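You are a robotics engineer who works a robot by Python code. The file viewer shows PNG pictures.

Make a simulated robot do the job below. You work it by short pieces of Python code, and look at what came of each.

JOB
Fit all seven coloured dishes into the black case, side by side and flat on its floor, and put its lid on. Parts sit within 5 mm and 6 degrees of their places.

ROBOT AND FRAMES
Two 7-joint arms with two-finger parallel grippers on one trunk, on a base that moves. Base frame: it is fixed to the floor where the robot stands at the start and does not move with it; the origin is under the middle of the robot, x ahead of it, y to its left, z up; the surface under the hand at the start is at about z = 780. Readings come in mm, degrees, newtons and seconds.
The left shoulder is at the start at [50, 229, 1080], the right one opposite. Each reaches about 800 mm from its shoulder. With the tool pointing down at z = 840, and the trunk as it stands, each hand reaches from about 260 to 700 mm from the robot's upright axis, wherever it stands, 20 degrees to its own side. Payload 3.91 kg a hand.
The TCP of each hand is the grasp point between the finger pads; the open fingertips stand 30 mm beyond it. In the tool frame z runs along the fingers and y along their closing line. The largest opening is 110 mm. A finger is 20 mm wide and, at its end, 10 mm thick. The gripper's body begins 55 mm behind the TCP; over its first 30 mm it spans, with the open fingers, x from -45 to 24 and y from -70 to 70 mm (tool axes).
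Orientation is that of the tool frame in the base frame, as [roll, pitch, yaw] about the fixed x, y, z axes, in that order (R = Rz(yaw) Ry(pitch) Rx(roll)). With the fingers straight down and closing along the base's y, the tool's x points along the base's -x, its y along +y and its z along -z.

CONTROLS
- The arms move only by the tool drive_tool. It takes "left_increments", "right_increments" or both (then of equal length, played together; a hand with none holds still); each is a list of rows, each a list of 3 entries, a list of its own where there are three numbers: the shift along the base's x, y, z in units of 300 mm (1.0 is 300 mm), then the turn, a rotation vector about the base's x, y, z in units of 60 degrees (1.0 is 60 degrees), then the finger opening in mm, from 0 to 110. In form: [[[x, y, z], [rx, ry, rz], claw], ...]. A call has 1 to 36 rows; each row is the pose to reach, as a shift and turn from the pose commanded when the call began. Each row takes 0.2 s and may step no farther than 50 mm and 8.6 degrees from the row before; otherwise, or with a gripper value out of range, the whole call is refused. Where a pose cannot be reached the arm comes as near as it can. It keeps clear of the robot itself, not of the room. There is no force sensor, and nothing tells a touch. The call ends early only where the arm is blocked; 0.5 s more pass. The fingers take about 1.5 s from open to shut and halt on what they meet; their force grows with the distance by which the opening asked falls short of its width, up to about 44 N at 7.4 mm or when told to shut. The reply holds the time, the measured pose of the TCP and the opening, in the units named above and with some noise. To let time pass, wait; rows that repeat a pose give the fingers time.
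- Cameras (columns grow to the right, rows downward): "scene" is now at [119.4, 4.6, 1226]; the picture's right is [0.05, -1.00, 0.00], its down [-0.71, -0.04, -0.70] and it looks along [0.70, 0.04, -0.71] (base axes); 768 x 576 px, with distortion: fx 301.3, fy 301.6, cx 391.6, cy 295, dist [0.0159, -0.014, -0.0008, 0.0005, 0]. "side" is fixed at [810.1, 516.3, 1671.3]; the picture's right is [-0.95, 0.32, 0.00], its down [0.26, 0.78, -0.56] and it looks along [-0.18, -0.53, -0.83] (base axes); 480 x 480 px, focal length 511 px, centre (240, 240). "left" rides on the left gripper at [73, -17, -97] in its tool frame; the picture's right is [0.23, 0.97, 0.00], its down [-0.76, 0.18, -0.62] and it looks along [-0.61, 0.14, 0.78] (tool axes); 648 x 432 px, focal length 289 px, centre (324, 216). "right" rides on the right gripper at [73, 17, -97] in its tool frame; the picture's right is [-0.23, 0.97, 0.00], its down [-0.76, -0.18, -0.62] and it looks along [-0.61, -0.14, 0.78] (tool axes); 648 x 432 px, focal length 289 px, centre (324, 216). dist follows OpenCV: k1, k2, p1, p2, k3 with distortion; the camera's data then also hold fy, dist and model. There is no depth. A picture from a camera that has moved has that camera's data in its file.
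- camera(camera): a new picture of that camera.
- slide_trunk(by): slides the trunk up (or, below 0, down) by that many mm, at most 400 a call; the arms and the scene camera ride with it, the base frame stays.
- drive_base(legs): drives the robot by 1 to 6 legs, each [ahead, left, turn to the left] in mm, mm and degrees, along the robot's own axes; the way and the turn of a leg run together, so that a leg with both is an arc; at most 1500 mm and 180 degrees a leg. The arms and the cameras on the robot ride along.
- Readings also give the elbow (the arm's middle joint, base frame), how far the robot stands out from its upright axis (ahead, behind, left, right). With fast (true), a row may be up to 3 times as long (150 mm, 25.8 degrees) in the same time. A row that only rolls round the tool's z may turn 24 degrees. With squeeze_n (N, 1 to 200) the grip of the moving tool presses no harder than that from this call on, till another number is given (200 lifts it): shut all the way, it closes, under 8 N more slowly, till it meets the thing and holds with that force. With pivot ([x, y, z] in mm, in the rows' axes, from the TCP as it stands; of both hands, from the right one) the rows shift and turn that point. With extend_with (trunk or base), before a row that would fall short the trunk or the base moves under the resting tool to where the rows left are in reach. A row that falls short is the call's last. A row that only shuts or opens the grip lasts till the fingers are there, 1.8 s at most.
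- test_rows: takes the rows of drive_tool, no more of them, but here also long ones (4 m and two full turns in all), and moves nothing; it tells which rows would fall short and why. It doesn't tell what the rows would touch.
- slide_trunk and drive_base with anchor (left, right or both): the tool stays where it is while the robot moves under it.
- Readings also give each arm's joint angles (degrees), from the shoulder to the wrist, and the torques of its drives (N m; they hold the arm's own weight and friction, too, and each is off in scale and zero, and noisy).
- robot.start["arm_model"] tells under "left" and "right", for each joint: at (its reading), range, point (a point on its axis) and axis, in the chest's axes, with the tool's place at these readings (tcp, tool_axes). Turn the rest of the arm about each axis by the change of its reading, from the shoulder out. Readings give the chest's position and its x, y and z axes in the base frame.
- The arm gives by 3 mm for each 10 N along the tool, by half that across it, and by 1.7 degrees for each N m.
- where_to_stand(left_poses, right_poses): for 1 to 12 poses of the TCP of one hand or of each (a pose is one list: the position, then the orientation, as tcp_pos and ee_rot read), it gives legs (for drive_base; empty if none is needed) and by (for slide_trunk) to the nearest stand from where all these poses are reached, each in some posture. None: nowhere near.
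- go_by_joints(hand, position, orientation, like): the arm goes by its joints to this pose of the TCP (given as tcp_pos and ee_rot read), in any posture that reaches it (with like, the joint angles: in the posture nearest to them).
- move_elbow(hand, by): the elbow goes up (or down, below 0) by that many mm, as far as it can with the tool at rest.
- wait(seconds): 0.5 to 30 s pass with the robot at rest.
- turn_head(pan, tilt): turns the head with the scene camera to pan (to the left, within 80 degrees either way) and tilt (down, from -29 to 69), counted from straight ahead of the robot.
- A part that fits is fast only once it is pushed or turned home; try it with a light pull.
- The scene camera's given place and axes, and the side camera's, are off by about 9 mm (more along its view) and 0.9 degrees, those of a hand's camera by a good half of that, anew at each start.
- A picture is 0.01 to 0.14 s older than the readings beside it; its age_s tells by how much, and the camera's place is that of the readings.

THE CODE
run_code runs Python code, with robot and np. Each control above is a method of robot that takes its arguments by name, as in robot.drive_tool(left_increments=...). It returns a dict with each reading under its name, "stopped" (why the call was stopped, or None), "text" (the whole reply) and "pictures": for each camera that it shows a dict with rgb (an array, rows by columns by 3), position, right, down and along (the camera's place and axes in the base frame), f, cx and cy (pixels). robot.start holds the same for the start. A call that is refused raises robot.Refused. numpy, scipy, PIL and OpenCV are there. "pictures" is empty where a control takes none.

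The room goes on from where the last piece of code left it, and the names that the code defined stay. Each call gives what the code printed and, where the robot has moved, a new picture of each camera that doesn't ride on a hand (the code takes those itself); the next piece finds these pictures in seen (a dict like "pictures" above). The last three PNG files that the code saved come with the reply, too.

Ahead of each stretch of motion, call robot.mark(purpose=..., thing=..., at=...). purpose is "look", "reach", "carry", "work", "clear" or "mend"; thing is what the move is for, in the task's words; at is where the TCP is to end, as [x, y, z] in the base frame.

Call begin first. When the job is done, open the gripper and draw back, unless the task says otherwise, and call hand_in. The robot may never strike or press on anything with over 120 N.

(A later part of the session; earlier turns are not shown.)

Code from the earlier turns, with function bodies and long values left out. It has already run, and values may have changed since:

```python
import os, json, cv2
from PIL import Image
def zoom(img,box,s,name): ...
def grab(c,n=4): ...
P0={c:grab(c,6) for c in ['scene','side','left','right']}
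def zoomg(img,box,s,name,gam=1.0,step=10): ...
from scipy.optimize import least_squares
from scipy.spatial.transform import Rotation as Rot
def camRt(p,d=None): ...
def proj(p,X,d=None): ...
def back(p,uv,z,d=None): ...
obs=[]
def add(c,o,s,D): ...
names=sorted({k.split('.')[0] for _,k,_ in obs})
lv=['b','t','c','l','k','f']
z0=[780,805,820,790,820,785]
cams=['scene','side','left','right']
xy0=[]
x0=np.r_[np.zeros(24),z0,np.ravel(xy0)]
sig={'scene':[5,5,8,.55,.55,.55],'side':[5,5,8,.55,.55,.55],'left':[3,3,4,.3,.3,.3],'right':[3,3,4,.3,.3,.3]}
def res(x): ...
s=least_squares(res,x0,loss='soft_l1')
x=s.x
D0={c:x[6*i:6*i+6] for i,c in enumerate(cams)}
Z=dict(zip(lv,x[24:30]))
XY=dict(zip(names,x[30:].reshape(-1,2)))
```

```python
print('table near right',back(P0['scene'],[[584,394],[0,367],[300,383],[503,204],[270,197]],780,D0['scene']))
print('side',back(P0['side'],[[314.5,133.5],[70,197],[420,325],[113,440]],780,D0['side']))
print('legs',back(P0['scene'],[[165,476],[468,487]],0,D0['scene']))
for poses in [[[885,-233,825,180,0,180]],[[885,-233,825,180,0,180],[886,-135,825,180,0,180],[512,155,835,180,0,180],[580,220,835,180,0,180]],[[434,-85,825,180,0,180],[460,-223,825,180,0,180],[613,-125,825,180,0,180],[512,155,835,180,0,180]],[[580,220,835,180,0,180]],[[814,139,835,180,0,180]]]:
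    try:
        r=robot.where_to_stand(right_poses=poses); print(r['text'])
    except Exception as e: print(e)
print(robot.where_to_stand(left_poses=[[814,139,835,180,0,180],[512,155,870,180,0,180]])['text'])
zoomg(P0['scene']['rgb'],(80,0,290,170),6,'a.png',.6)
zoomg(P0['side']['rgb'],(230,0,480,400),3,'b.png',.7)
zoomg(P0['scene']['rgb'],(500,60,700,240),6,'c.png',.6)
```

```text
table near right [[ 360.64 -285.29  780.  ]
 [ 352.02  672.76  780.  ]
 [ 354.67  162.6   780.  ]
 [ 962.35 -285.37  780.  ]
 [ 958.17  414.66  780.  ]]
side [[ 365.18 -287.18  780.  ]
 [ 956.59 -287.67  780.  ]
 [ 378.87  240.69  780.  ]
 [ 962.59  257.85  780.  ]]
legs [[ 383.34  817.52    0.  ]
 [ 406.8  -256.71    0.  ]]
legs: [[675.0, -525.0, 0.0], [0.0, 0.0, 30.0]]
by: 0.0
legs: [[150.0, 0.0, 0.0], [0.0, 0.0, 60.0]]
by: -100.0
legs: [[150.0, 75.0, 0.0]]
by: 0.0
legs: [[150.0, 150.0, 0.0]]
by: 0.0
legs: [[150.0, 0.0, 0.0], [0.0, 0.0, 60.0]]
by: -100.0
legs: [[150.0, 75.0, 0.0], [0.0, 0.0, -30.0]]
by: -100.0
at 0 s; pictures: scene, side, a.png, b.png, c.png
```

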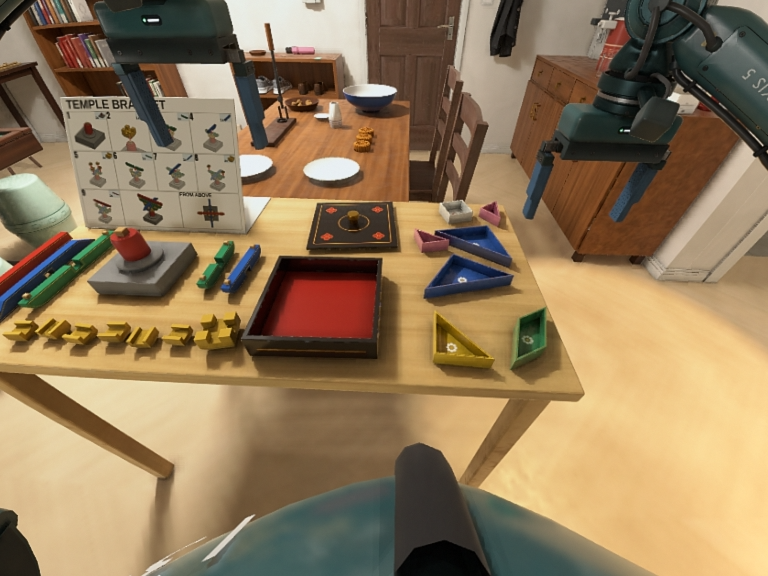

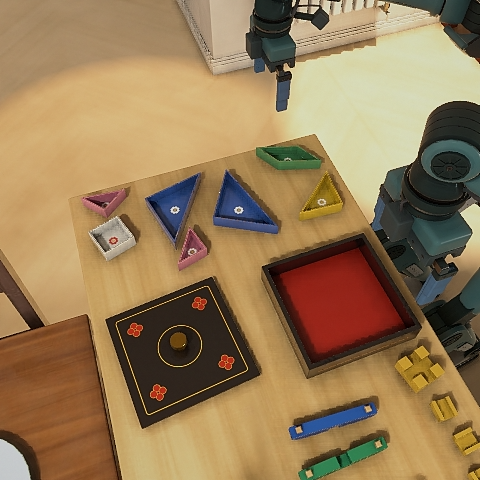

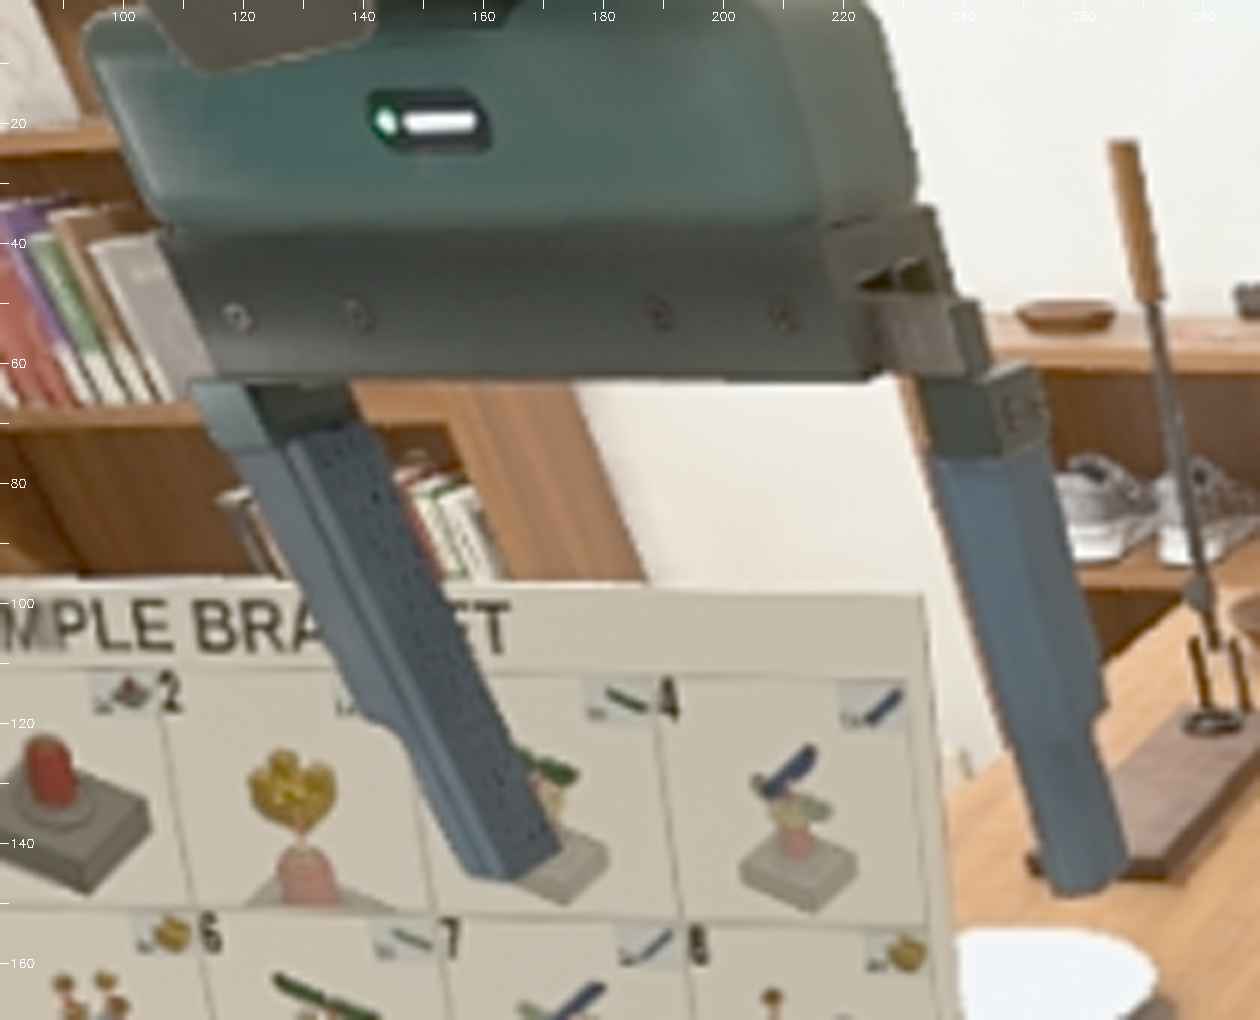

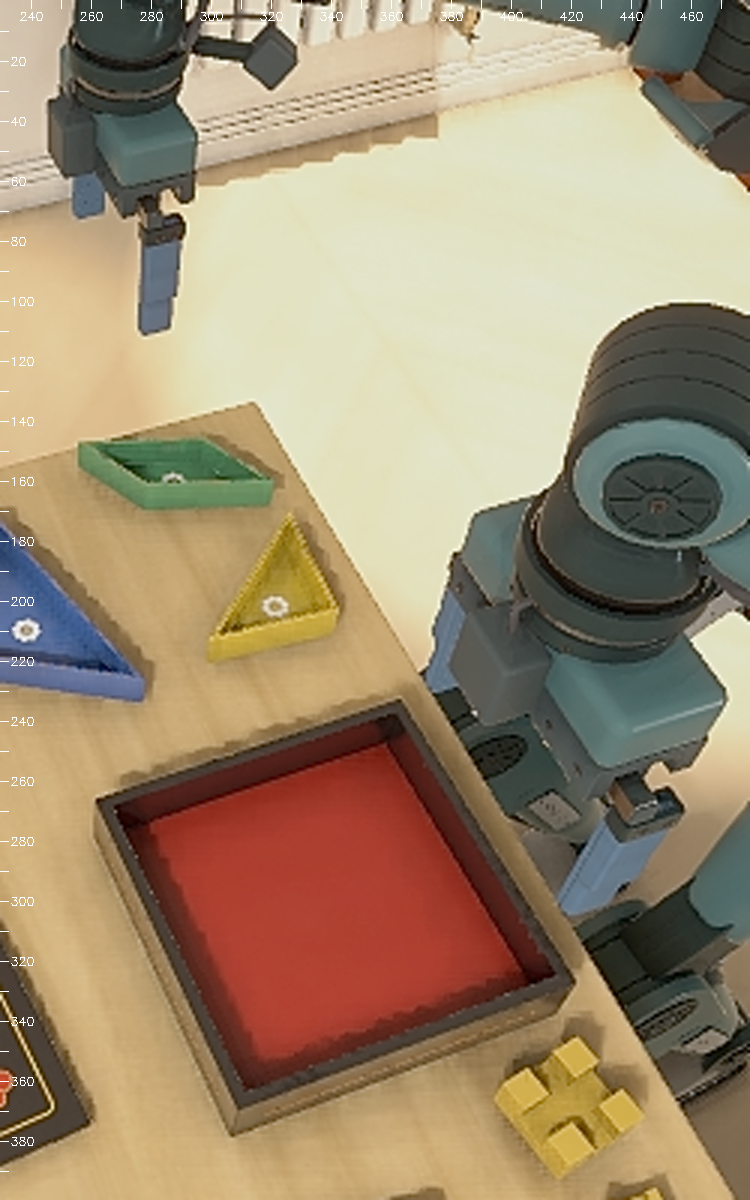

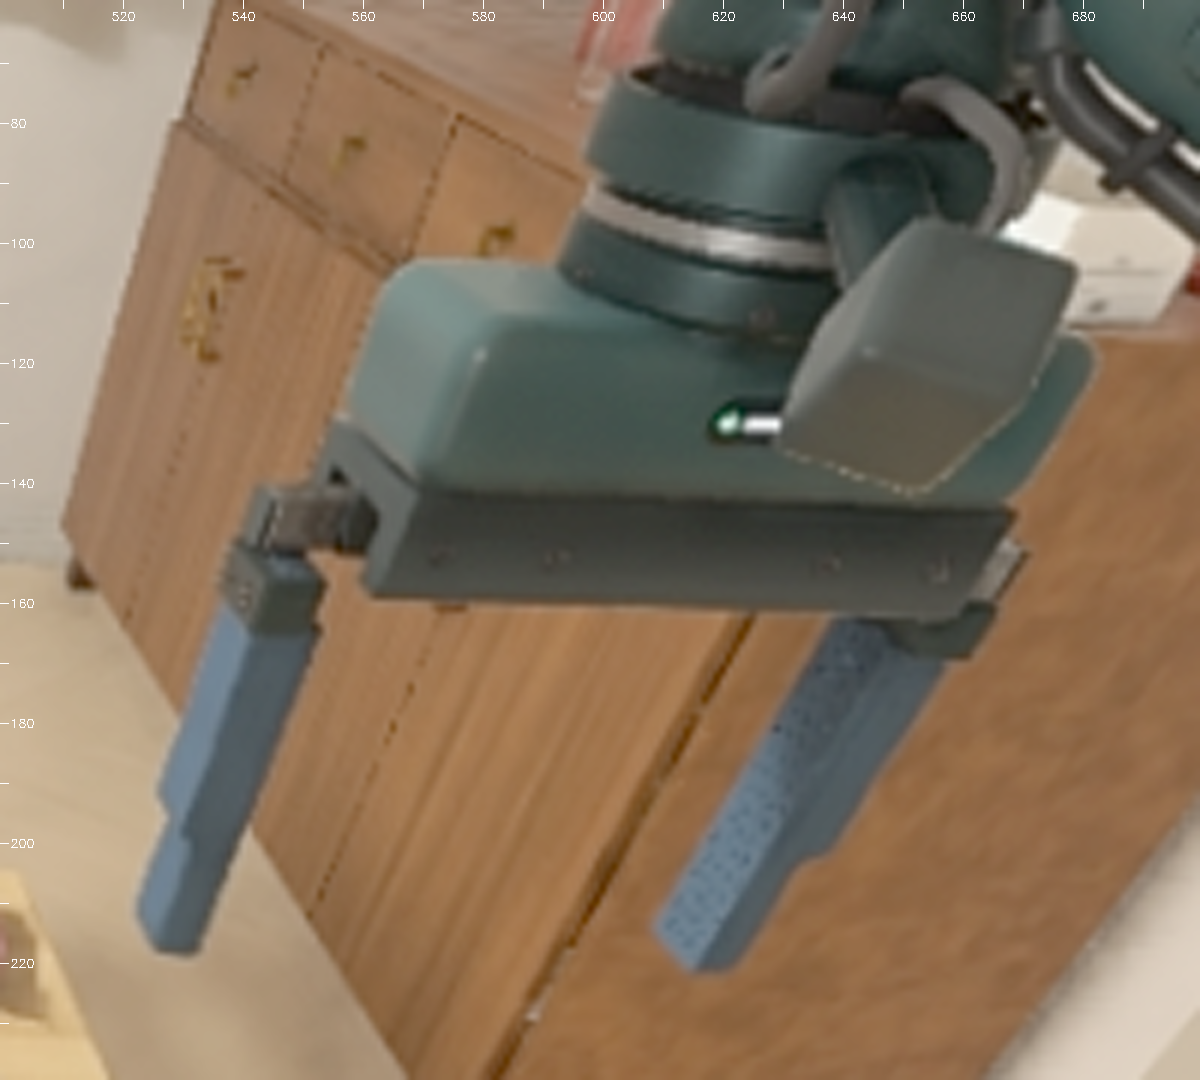

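```python
zoomg(P0['side']['rgb'],(350,190,480,410),6,'a.png',.55)
for uv in [(397,252),(412,270),(453,337),(440,316),(470,300),(462,365)]:
    print(uv,[back(P0['side'],uv,z,D0['side'])[0].round() for z in (0,100,200,300,500)])
AM=robot.start['arm_model']
def fk(side,q,full=False):
    m=AM[side]; R=np.eye(3); t=np.zeros(3); pts=[]; axs=[]
    for i in range(7):
        a=np.array(m['axis'][i]); a=a/np.linalg.norm(a); p=np.array(m['point'][i])
        pts.append(R@p+t); axs.append(R@a)
        Ri=Rot.from_rotvec(a*np.radians(q[i]-m['at'][i])).as_matrix()
        t=R@(p-Ri@p)+t; R=R@Ri
    pos=R@np.array(m['tcp'])+t; Rt=R@np.array(m['tool_axes']).T
    return (pos,Rt,np.array(pts),np.array(axs)) if full else (pos,Rt)
print(fk('right',[0,0,0,0,0,0,0],True))
print(robot.test_rows(right_increments=[[[(460-509.6)/300,0,(820-1031)/300],[0,0,0],30]])['text'])
```

```text
(397, 252) [array([ -71., -302.,    0.]), array([ -18., -252.,  100.]), array([  34., -203.,  200.]), array([  87., -154.,  300.]), array([193., -56., 500.])]
(412, 270) [array([ -86., -212.,    0.]), array([ -32., -168.,  100.]), array([  22., -124.,  200.]), array([ 76., -80., 300.]), array([183.,   7., 500.])]
(453, 337) [array([-85.,  73.,   0.]), array([-32., 100., 100.]), array([ 22., 126., 200.]), array([ 76., 153., 300.]), array([183., 207., 500.])]
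(440, 316) [array([-85., -12.,   0.]), array([-31.,  20., 100.]), array([ 23.,  52., 200.]), array([ 76.,  84., 300.]), array([184., 148., 500.])]
(470, 300) [array([-220.,  -32.,    0.]), array([-158.,    1.,  100.]), array([-96.,  34., 200.]), array([-34.,  67., 300.]), array([ 89., 133., 500.])]
(462, 365) [array([-60., 170.,   0.]), array([ -8., 191., 100.]), array([ 45., 212., 200.]), array([ 97., 233., 300.]), array([201., 275., 500.])]
(array([  49.93, -229.03, -800.  ]), array([[-1., -0.,  0.],
       [-0.,  1., -0.],
       [-0., -0., -1.]]), array([[  50.  , -164.6 ,    0.  ],
       [  50.  , -229.  ,    0.  ],
       [  50.01, -228.96,  -92.99],
       [  69.95, -229.01, -309.97],
       [  49.93, -229.01, -406.03],
       [  49.93, -229.  , -610.  ],
       [  49.94, -229.01, -665.  ]]), array([[ 0., -1.,  0.],
       [-1.,  0., -0.],
       [ 0., -0., -1.],
       [ 0., -1.,  0.],
       [ 0., -0., -1.],
       [ 0., -1.,  0.],
       [ 0., -0., -1.]]))
every row is in reach
at 0 s; pictures: scene, side, a.png
```

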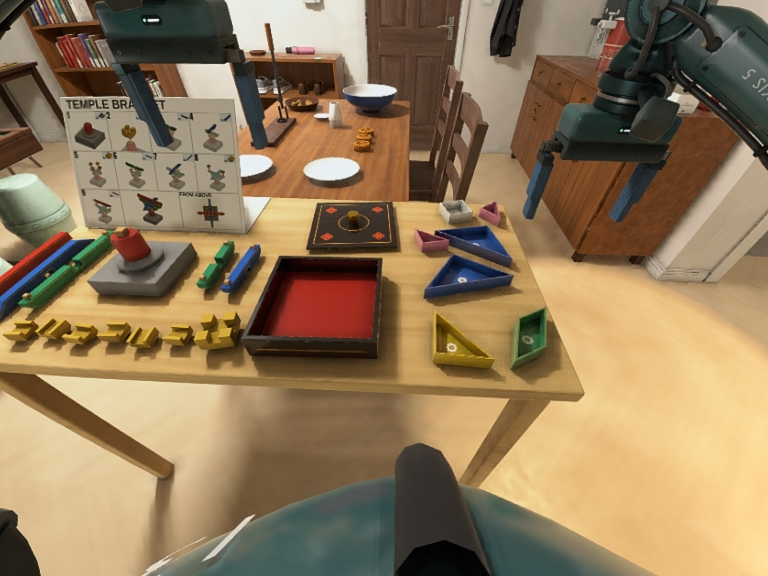

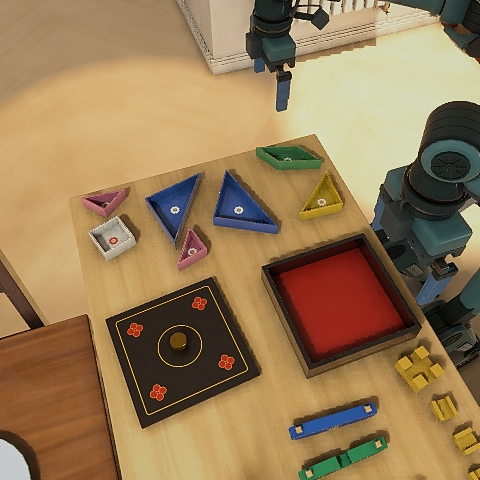

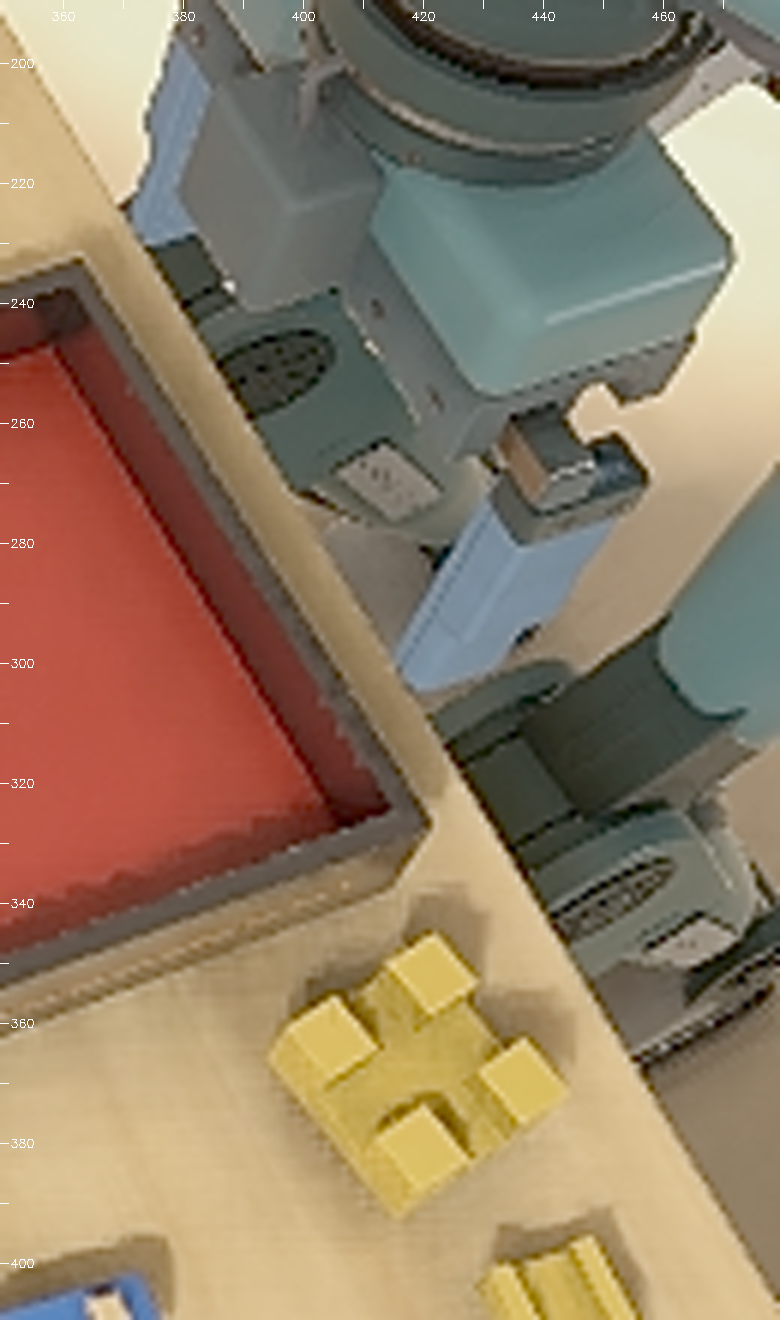

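```python
r=robot.camera(camera='right'); print({k:v for k,v in r.items() if k!='pictures'})
A=[]
for i in range(8):
    p=robot.camera(camera='right')['pictures']['right']; A.append(np.r_[p['position'],p['right']*1000,p['along']*1000])
print(np.array(A))
def Rtool(yaw): return Rot.from_euler('xyz',[180,0,yaw],degrees=True).as_matrix()
def ik(stand,pos,yaw,side='right',q0=None,zs=1080):
    bx,by,h=stand; Rb=Rot.from_euler('z',h,degrees=True).as_matrix()
    pl=Rb.T@(np.array(pos)-[bx,by,zs]); Rl=Rb.T@Rtool(yaw)
    rg=np.array(AM[side]['range']); mid=rg.mean(1); half=(rg[:,1]-rg[:,0])/2
    if q0 is None: q0=np.array([60,50,-60,80,-90,90,-60.])
    def f(q):
        p,R=fk(side,q); w=(q-mid)/half
        return np.r_[p-pl,300*Rot.from_matrix(R@Rl.T).as_rotvec(),1.0*w[:6]**3]
    s=least_squares(f,q0,bounds=(rg[:,0],rg[:,1]))
    p,R,pts,_=fk(side,s.x,True)
    return s.x,np.linalg.norm(s.fun[:6]),Rb@pts[3]+[bx,by,zs]
jobs={'B1':([623,-122],105.7,[514,99],181.6),'B2':([753,-177],58.5,[456,153],91.6),'G':([460,-223],163,[485,229],181.6),'Y':([431,-82],222,[582,228],136.6),'P1':([737,-55],60.5,[511,184],181.6),'W':([886,-136],64.5,[562,156],91.6),'P2':([884,-233],-4,[592,107],91.6),'L':([814,139],96,[512,155],91.6)}
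for st,ks in [((60,60,25),['B1','B2','G','Y','P1']),((40,70,20),['B1','G','Y']),((140,20,45),['B2','P1','W','P2','L'])]:
    print(st)
    for k in ks:
        a,ya,b,yb=jobs[k]
        for pos,y in [(a+[818],ya),(a+[900],ya),(b+[900],yb),(b+[828],yb)]:
            q,e,el=ik(st,pos,y); print(k,pos,q.round(),round(e,1),el.round())
```

```text
{'stopped': None, 'text': 'taken', 'taken': ''}
[[ 435.9 -208.4 1129.9  227.3  973.8   -0.7  607.2 -142.3 -781.7]
 [ 435.9 -208.4 1129.9  227.3  973.8   -0.7  607.2 -142.3 -781.7]
 [ 435.9 -208.4 1129.9  227.3  973.8   -0.7  607.2 -142.3 -781.7]
 [ 435.9 -208.4 1129.9  227.3  973.8   -0.7  607.2 -142.3 -781.7]
 [ 435.9 -208.4 1129.9  227.3  973.8   -0.7  607.2 -142.3 -781.7]
 [ 435.9 -208.4 1129.9  227.3  973.8   -0.7  607.2 -142.3 -781.7]
 [ 435.9 -208.4 1129.9  227.3  973.8   -0.7  607.2 -142.3 -781.7]
 [ 435.9 -208.4 1129.9  227.3  973.8   -0.7  607.2 -142.3 -781.7]]
(60, 60, 25)
B1 [623, -122, 818] [ 76.  72. -86.  99. -96.  81. -54.] 0.0 [ 424. -342. 1055.]
B1 [623, -122, 900] [ 93.  74. -92. 100. -89.  91. -54.] 0.0 [ 422. -346. 1086.]
B1 [514, 99, 900] [ 101.   42. -102.  109.  -84.   83.  -90.] 0.0 [ 501. -200. 1124.]
B1 [514, 99, 828] [  89.   42. -101.  108.  -94.   80.  -90.] 0.0 [ 505. -196. 1073.]
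B2 [753, -177, 818] [ 82.  57. -91.  56. -89.  81. -35.] 0.0 [ 473. -276. 1054.]
B2 [753, -177, 900] [ 95.  59. -97.  58. -87.  89. -34.] 0.0 [ 471. -281. 1093.]
B2 [456, 153, 900] [ 103.   31. -103.  111.  -82.   80.   12.] 0.0 [ 507. -140. 1137.]
B2 [456, 153, 828] [  91.   30. -103.  110.  -93.   78.   13.] 0.0 [ 513. -136. 1081.]
G [460, -223, 818] [  27.  112.  -57.  132.  -93.   56. -111.] 0.0 [ 293. -407. 1176.]
G [460, -223, 900] [  42.  118.  -53.  134.  -80.   71. -117.] 0.0 [ 249. -414. 1186.]
G [485, 229, 900] [ 101.   17. -102.   91.  -79.   81.  -84.] 0.0 [ 502.  -68. 1134.]
G [485, 229, 828] [  91.   17. -102.   90.  -89.   78.  -84.] 0.0 [ 506.  -65. 1080.]
Y [431, -82, 818] [  60.   81.  -77.  140. -106.   83. -137.] 0.0 [ 385. -376. 1051.]
Y [431, -82, 900] [  84.   83.  -81.  143.  -88.   92. -137.] 0.0 [ 383. -379. 1077.]
Y [582, 228, 900] [  98.   16. -102.   71.  -79.   84.  -58.] 0.0 [ 503.  -61. 1119.]
Y [582, 228, 828] [  89.   16. -100.   70.  -88.   80.  -58.] 0.0 [ 505.  -58. 1070.]
P1 [737, -55, 818] [ 84.  47. -94.  62. -90.  81. -21.] 0.0 [ 495. -227. 1056.]
P1 [737, -55, 900] [ 96.  48. -99.  64. -84.  88. -21.] 0.0 [ 494. -231. 1100.]
P1 [511, 184, 900] [ 101.   26. -103.   96.  -81.   81.  -88.] 0.0 [ 508. -114. 1132.]
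P1 [511, 184, 828] [  90.   26. -102.   95.  -91.   78.  -87.] 0.0 [ 512. -111. 1078.]
(40, 70, 20)
B1 [623, -122, 818] [ 82.  63. -92.  89. -94.  81. -59.] 0.0 [ 405. -324. 1056.]
B1 [623, -122, 900] [ 97.  63. -97.  91. -87.  89. -59.] 0.0 [ 403. -327. 1095.]
B1 [514, 99, 900] [ 101.   36. -102.  102.  -82.   83.  -97.] 0.0 [ 465. -195. 1126.]
B1 [514, 99, 828] [  90.   36. -101.  101.  -92.   79.  -96.] 0.0 [ 469. -193. 1075.]
G [460, -223, 818] [   7.  106.  -32.  125.  -91.   60. -113.] 0.0 [ 276. -408. 1157.]
G [460, -223, 900] [  19.  113.  -31.  127.  -78.   70. -118.] 0.0 [ 245. -407. 1191.]
G [485, 229, 900] [ 100.   12. -102.   84.  -79.   81.  -92.] 0.0 [ 466.  -68. 1131.]
G [485, 229, 828] [  90.   12. -101.   83.  -88.   79.  -91.] 0.0 [ 470.  -66. 1077.]
Y [431, -82, 818] [  71.   75.  -86.  133. -103.   83. -143.] 0.0 [ 357. -371. 1049.]
Y [431, -82, 900] [  93.   76.  -91.  135.  -88.   91. -143.] 0.0 [ 356. -373. 1085.]
Y [582, 228, 900] [  97.    8. -101.   60.  -79.   85.  -66.] 0.0 [ 464.  -47. 1112.]
Y [582, 228, 828] [ 88.   8. -99.  59. -87.  81. -66.] 0.0 [ 464.  -45. 1064.]
(140, 20, 45)
B2 [753, -177, 818] [ 16. 108. -48.  99. -75.  58. -19.] 0.0 [ 542. -325. 1163.]
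B2 [753, -177, 900] [ 24. 114. -45. 100. -70.  69. -21.] 0.0 [ 517. -334. 1191.]
B2 [456, 153, 900] [ 103.   43. -102.  132.  -84.   82.   41.] 0.0 [ 642.  -79. 1132.]
B2 [456, 153, 828] [  89.   42. -103.  130.  -99.   80.   42.] 0.0 [ 646.  -73. 1073.]
P1 [737, -55, 818] [ 50.  87. -61. 103. -95.  79.   1.] 0.0 [ 577. -303. 1066.]
P1 [737, -55, 900] [ 62.  89. -59. 105. -90.  92.   1.] 0.0 [ 574. -308. 1078.]
P1 [511, 184, 900] [ 102.   44. -102.  120.  -84.   83.  -61.] 0.0 [ 644.  -83. 1126.]
P1 [511, 184, 828] [  89.   43. -101.  119.  -96.   80.  -60.] 0.0 [ 647.  -79. 1073.]
W [886, -136, 818] [ 73.  76. -82.  57. -89.  81. -38.] 0.0 [ 612. -250. 1055.]
W [886, -136, 900] [ 90.  77. -88.  59. -91.  92. -37.] 0.0 [ 610. -255. 1081.]
W [562, 156, 900] [ 101.   53. -101.  119.  -85.   85.   18.] 0.0 [ 645. -132. 1114.]
W [562, 156, 828] [ 87.  53. -98. 117. -97.  81.  19.] 0.0 [ 647. -128. 1066.]
P2 [884, -233, 818] [ 63.  83. -73.  52. -86.  80.  18.] 0.0 [ 592. -283. 1059.]
P2 [884, -233, 900] [ 82.  85. -79.  54. -93.  93.  19.] 0.0 [ 589. -289. 1077.]
P2 [592, 107, 900] [ 98.  64. -98. 122. -87.  88.  11.] 0.0 [ 636. -190. 1099.]
P2 [592, 107, 828] [ 83.  64. -94. 120. -98.  83.  11.] 0.0 [ 636. -187. 1059.]
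L [814, 139, 818] [ 84.  48. -94.  63. -90.  81. -36.] 0.0 [ 647. -106. 1056.]
L [814, 139, 900] [ 96.  49. -99.  65. -85.  88. -36.] 0.0 [ 647. -111. 1100.]
L [512, 155, 900] [ 102.   49. -101.  126.  -85.   84.   29.] 0.0 [ 645. -113. 1121.]
L [512, 155, 828] [  88.   49. -100.  124.  -98.   81.   29.] 0.0 [ 648. -109. 1068.]
at 0 s; pictures: none, as the robot has not moved
```

```python
def toolT(r,side):
    return Rot.from_euler('xyz',r[side+'_ee_rot'],degrees=True).as_matrix(),np.array(r[side+'_tcp_pos'],float)
def ray_tool(p,uv,Rt,tt,d=None):
    R,t=camRt(p,d); n=np.array([(uv[0]-p['cx'])/p['f'],(uv[1]-p['cy'])/p['f'],1])@R
    return Rt.T@(t-tt),Rt.T@n
Rt,tt=toolT(robot.start,'left')
for X in [(850,548),(800,533),(765,537),(675,635),(597,643),(420,815),(300,940),(857,685),(640,1045),(490,1020)]:
    o,n=ray_tool(P0['left'],np.array(X)/4,Rt,tt,D0['left'])
    print(X,[(o+n*(xx-o[0])/n[0]).round(1) for xx in (10,-10)])
Rt,tt=toolT(robot.start,'right')
for X in [(680,488),(725,467),(770,475),(860,572),(930,570),(1040,670),(1240,840),(672,632),(872,925)]:
    o,n=ray_tool(P0['right'],np.array(X)/4+[270,0],Rt,tt,D0['right'])
    print(X,[(o+n*(xx-o[0])/n[0]).round(1) for xx in (10,-10)])
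zoomg(P0['left']['rgb'],(400,160,580,330),7,'a.png',.6)
zoomg(P0['right']['rgb'],(90,150,260,310),7,'b.png',.6)
```

```text
(850, 548) [array([ 10. , -55.7,  28.5]), array([-10. , -67.4,  67.4])]
(800, 533) [array([ 10. , -61.7,  29.7]), array([-10. , -75.2,  68.9])]
(765, 537) [array([ 10. , -64.6,  27. ]), array([-10. , -79.1,  65.4])]
(675, 635) [array([ 10. , -64.9,   3.4]), array([-10. , -79.4,  34.5])]
(597, 643) [array([ 10. , -70.3,  -0.5]), array([-10. , -86.4,  29.4])]
(420, 815) [array([ 10. , -70.7, -27.8]), array([-10. , -86.9,  -6.3])]
(300, 940) [array([ 10. , -70.4, -41.6]), array([-10. , -86.6, -24.4])]
(857, 685) [array([ 10. , -46.9,   0.8]), array([-10. , -55.9,  31.1])]
(640, 1045) [array([ 10. , -47.2, -46.2]), array([-10. , -56.3, -30.3])]
(490, 1020) [array([ 10. , -56.5, -45.9]), array([-10. , -68.5, -29.9])]
(680, 488) [array([10. , 59.5, 31.1]), array([-10. ,  72.8,  73.3])]
(725, 467) [array([10. , 65.5, 34.1]), array([-10. ,  80.8,  77.3])]
(770, 475) [array([10. , 69. , 29.5]), array([-10. ,  85.4,  71.3])]
(860, 572) [array([10. , 68.5,  4.5]), array([-10. ,  84.7,  38.3])]
(930, 570) [array([10. , 74. ,  2.4]), array([-10. ,  91.9,  35.4])]
(1040, 670) [array([ 10. ,  74. , -16.6]), array([-10. ,  92. ,  10.4])]
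(1240, 840) [array([ 10. ,  74.7, -39.6]), array([-10.,  93., -20.])]
(672, 632) [array([10. , 49.4,  0.3]), array([-10. ,  59.5,  32.6])]
(872, 925) [array([ 10. ,  50.2, -42.1]), array([-10. ,  60.5, -23.3])]
at 0 s; pictures: a.png, b.png
```

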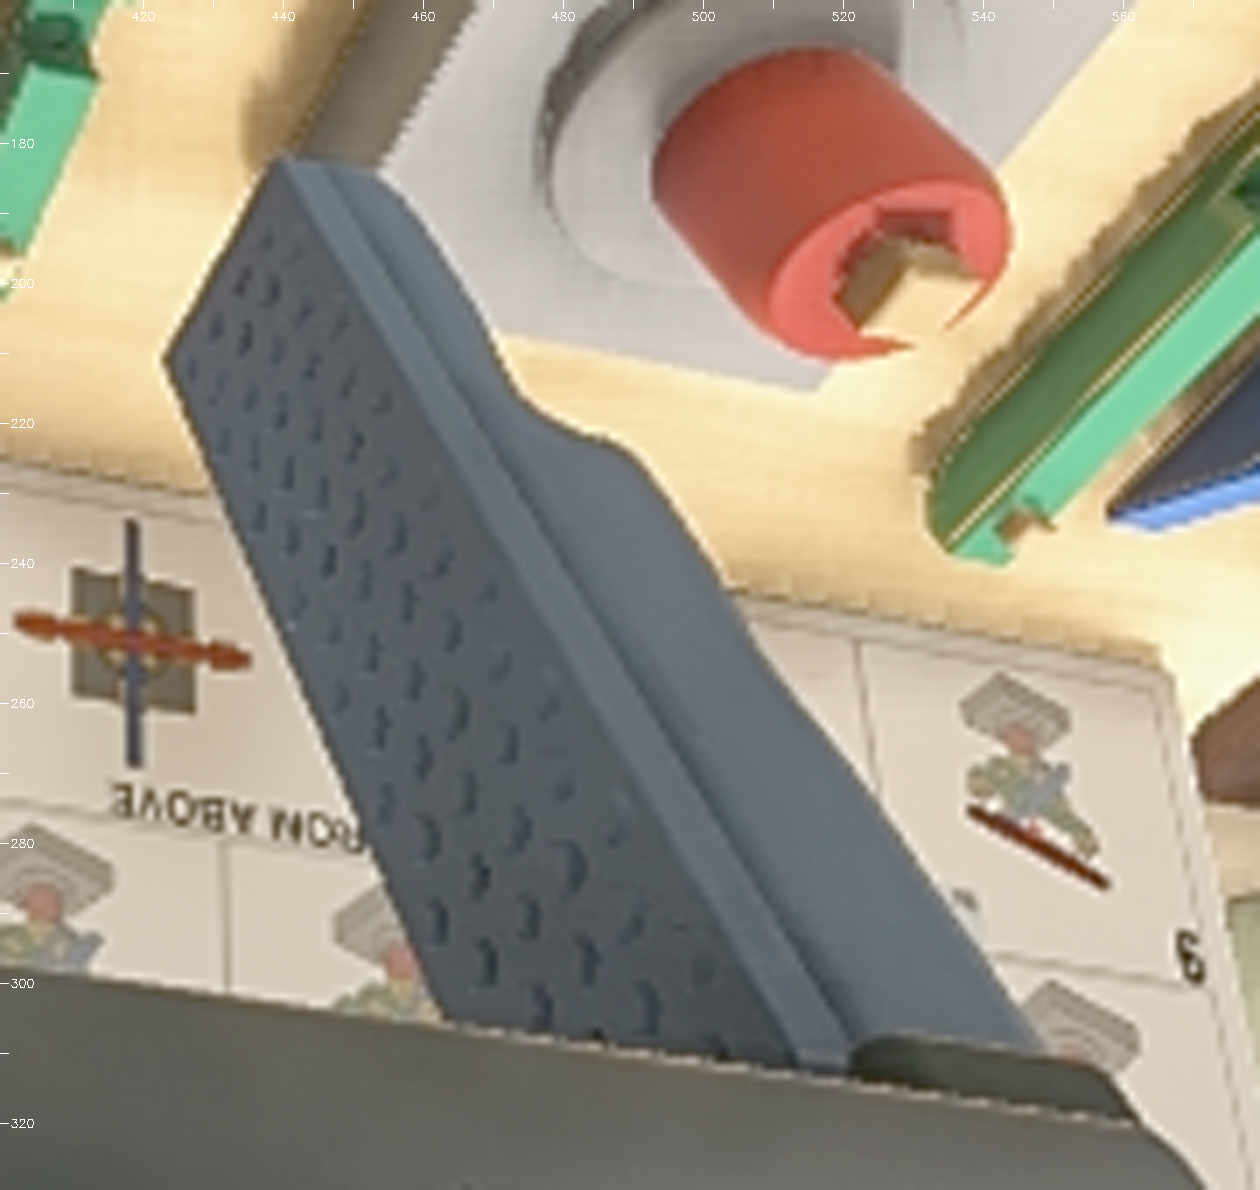

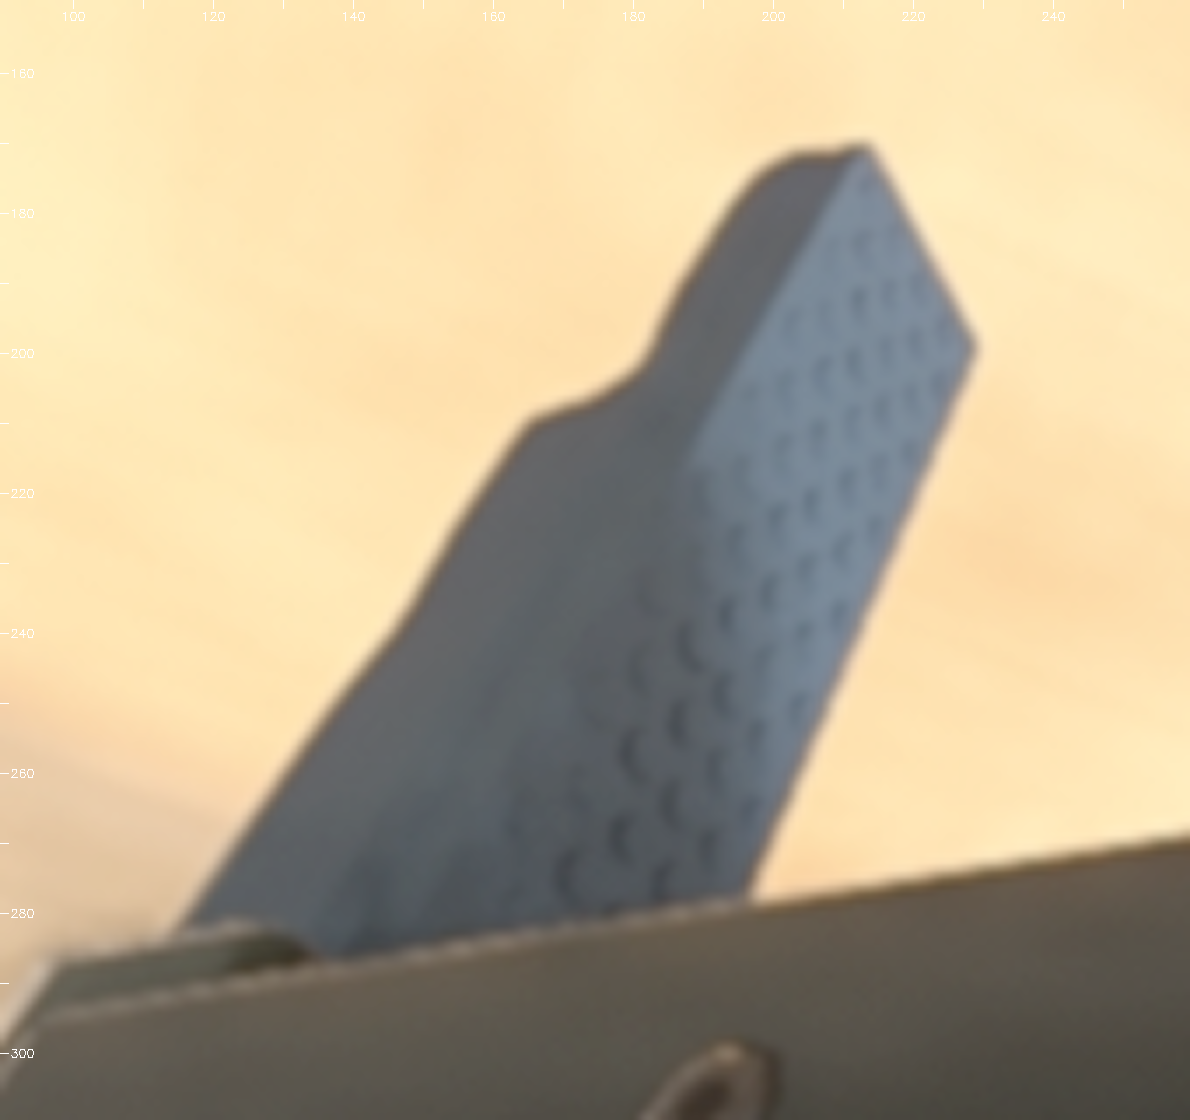

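```python
from scipy.interpolate import interp1d
def wrap(a): return (a+180)%360-180
def show(r,side='right'):
    print('t',r['clock'],'stopped',r['stopped'],'tcp',r[side+'_tcp_pos'],r[side+'_ee_rot'],'w',r[side+'_gripper_width'],'q',r[side+'_joint angles'],'chest',r['chest position'],'base',r['robot x, y, heading'])
robot.mark(purpose='reach',thing='large blue dish',at=[623,-122,823])
LAST=robot.drive_base(legs=[[53,63,20]])
print(LAST['text'])
```

```text
clock: 1.7
left_tcp_pos: [433.3, 473.4, 1114.1]
left_ee_rot: [-180.0, 0.1, -160.1]
left_gripper_width: 109.8
left_joint angles: [110.6, 38.1, -80.7, 74.7, -79.1, 115.2, -139.6]
left_joint torques: [15.55, -2.58, 5.91, -0.74, 0.12, 0.02, -0.04]
left_elbow: [174.7, 550.1, 1170.5]
right_tcp_pos: [597.6, 30.4, 1031.0]
right_ee_rot: [-180.0, 0.0, -160.0]
right_gripper_width: 109.9
right_joint angles: [91.4, 38.4, -65.7, 83.9, -91.7, 115.1, -134.6]
right_joint torques: [16.36, 0.58, 7.09, 1.0, 0.2, 0.0, 0.02]
right_elbow: [463.5, -209.5, 1097.7]
trunk travel left (down, up): [-300.0, 203.0]
robot x, y, heading: [42.0, 70.4, 20.1]
stands out: [557.0, 295.0, 472.0, 479.0]
chest position: [41.0, 70.6, 1080.6]
chest axes: [[0.9397, 0.3421, -0.0001], [-0.3421, 0.9397, -0.0003], [0.0, 0.0003, 1.0]]
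head pan, tilt: [2.9, 45.2]
at 2 s; pictures: scene, side
```

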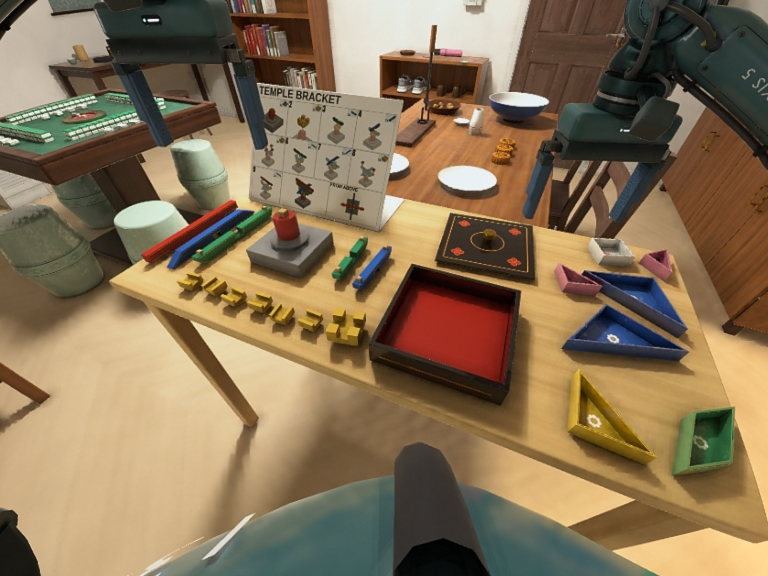

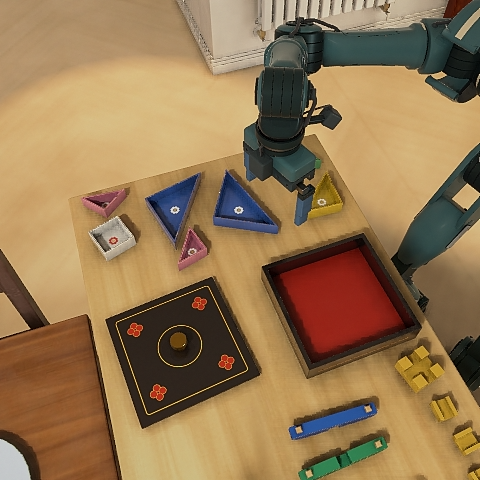

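```python
VIEWS=[]
def snap(tag,n=3,cam='right'):
    p=grab(cam,n); p['tag']=tag; p['R'],p['t']=toolT(LAST,'right'); p['w']=LAST['right_gripper_width']
    p['cmd']=CMD.copy() if 'CMD' in globals() else None
    VIEWS.append(p); return p
CMD=np.array([597.4,30.5,1031.1,200.0]); GRIP=110.
v=snap('A_high'); vs=snap('A_scene',4,'scene')
Image.fromarray(v['rgb']).save('a.png')
def plan(way,w0,vmax=42,wmax=7.5,rnd=25,acc=14):
    # way: list of [x,y,z,yaw,opening]; rounded corners, eased speed
    W=np.array([np.r_[CMD,w0]]+[np.array(w,float) for w in way])
    k=vmax/wmax
    seg=np.maximum(np.linalg.norm(np.diff(W[:,:3],axis=0),axis=1),np.abs(np.diff(W[:,3]))*k); seg=np.maximum(seg,1e-3)
    S=np.r_[0,np.cumsum(seg)]; L=S[-1]
    f=interp1d(S,W,axis=0,bounds_error=False,fill_value=(W[0],W[-1]))
    vm=min(vmax,np.sqrt(L*acc)); ta=vm/acc; T=L/vm+ta; n=max(2,int(np.ceil(T)))
    out=[]
    for i in range(1,n+1):
        t=T*i/n
        s=.5*acc*t*t if t<ta else (L-.5*acc*(T-t)**2 if t>T-ta else .5*acc*ta*ta+vm*(t-ta))
        r=min(rnd,s,L-s); r=max(r,0)
        out.append(f(np.clip(s+np.linspace(-r,r,21),0,L)).mean(0))
    out[-1]=W[-1]
    return np.array(out)
def rows_of(Pth):
    return [[list(map(float,(p[:3]-CMD[:3])/300)),[0.,0.,float((p[3]-CMD[3])/60)],float(np.clip(p[4],0,110))] for p in Pth]
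def go(way,test=True,sq=None,**kw):
    global CMD,GRIP,LAST
    Pth=plan(way,GRIP,**kw); rows=rows_of(Pth)
    if test:
        t=robot.test_rows(right_increments=rows)['text']
        if 'every row is in reach' not in t: print('NOT RUN',t); return False
    a={} if sq is None else {'squeeze_n':sq}
    LAST=robot.drive_tool(right_increments=rows,**a)
    CMD=Pth[-1,:4].copy(); GRIP=Pth[-1,4]
    print(len(rows),'rows; cmd',CMD,GRIP); show(LAST)
    if LAST['stopped']: print(LAST['text'])
    return not LAST['stopped']
def grip(w,sq=None,n=1):
    global GRIP,LAST
    a={} if sq is None else {'squeeze_n':sq}
    LAST=robot.drive_tool(right_increments=[[[0,0,0],[0,0,0],float(w)]]*n,**a); GRIP=w; show(LAST)
robot.mark(purpose='reach',thing='large blue dish',at=[623,-122,823])
go([[621,-115,900,108,48],[623,-122,860,105.7,46]])
v=snap('B1_hover')
zoomg(v['rgb'],(0,0,648,330),2.3,'b.png',.8,20)
print(v['position'],v['R'].T@(v['position']-v['t']),[v['R'].T@v[k]*100 for k in ('right','down','along')])
v=VIEWS[0];print(v['position'],v['R'].T@(v['position']-v['t']),[v['R'].T@v[k]*100 for k in ('right','down','along')])
```

```text
17 rows; cmd [ 623.  -122.   860.   105.7] 46.0
t 5.7 stopped None tcp [623.8, -123.3, 859.9] [179.8, -0.2, 105.8] w 46.2 q [84.9, 63.8, -88.5, 90.6, -92.2, 86.7, -58.9] chest [41.2, 70.5, 1080.9] base [42.1, 70.7, 20.1]
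[619.7 -46.8 959.4] [ 75.07  17.23 -99.18] [array([-22.83,  97.35,   0.02]), array([-76.13, -17.83, -62.34]), array([-60.69, -14.25,  78.19])]
[ 522.5   21.4 1130.6] [ 73.65  17.23 -99.6 ] [array([-22.96,  97.33,   0.01]), array([-76.01, -17.93, -62.46]), array([-60.78, -14.33,  78.1 ])]
at 6 s; pictures: scene, side, a.png, b.png
```

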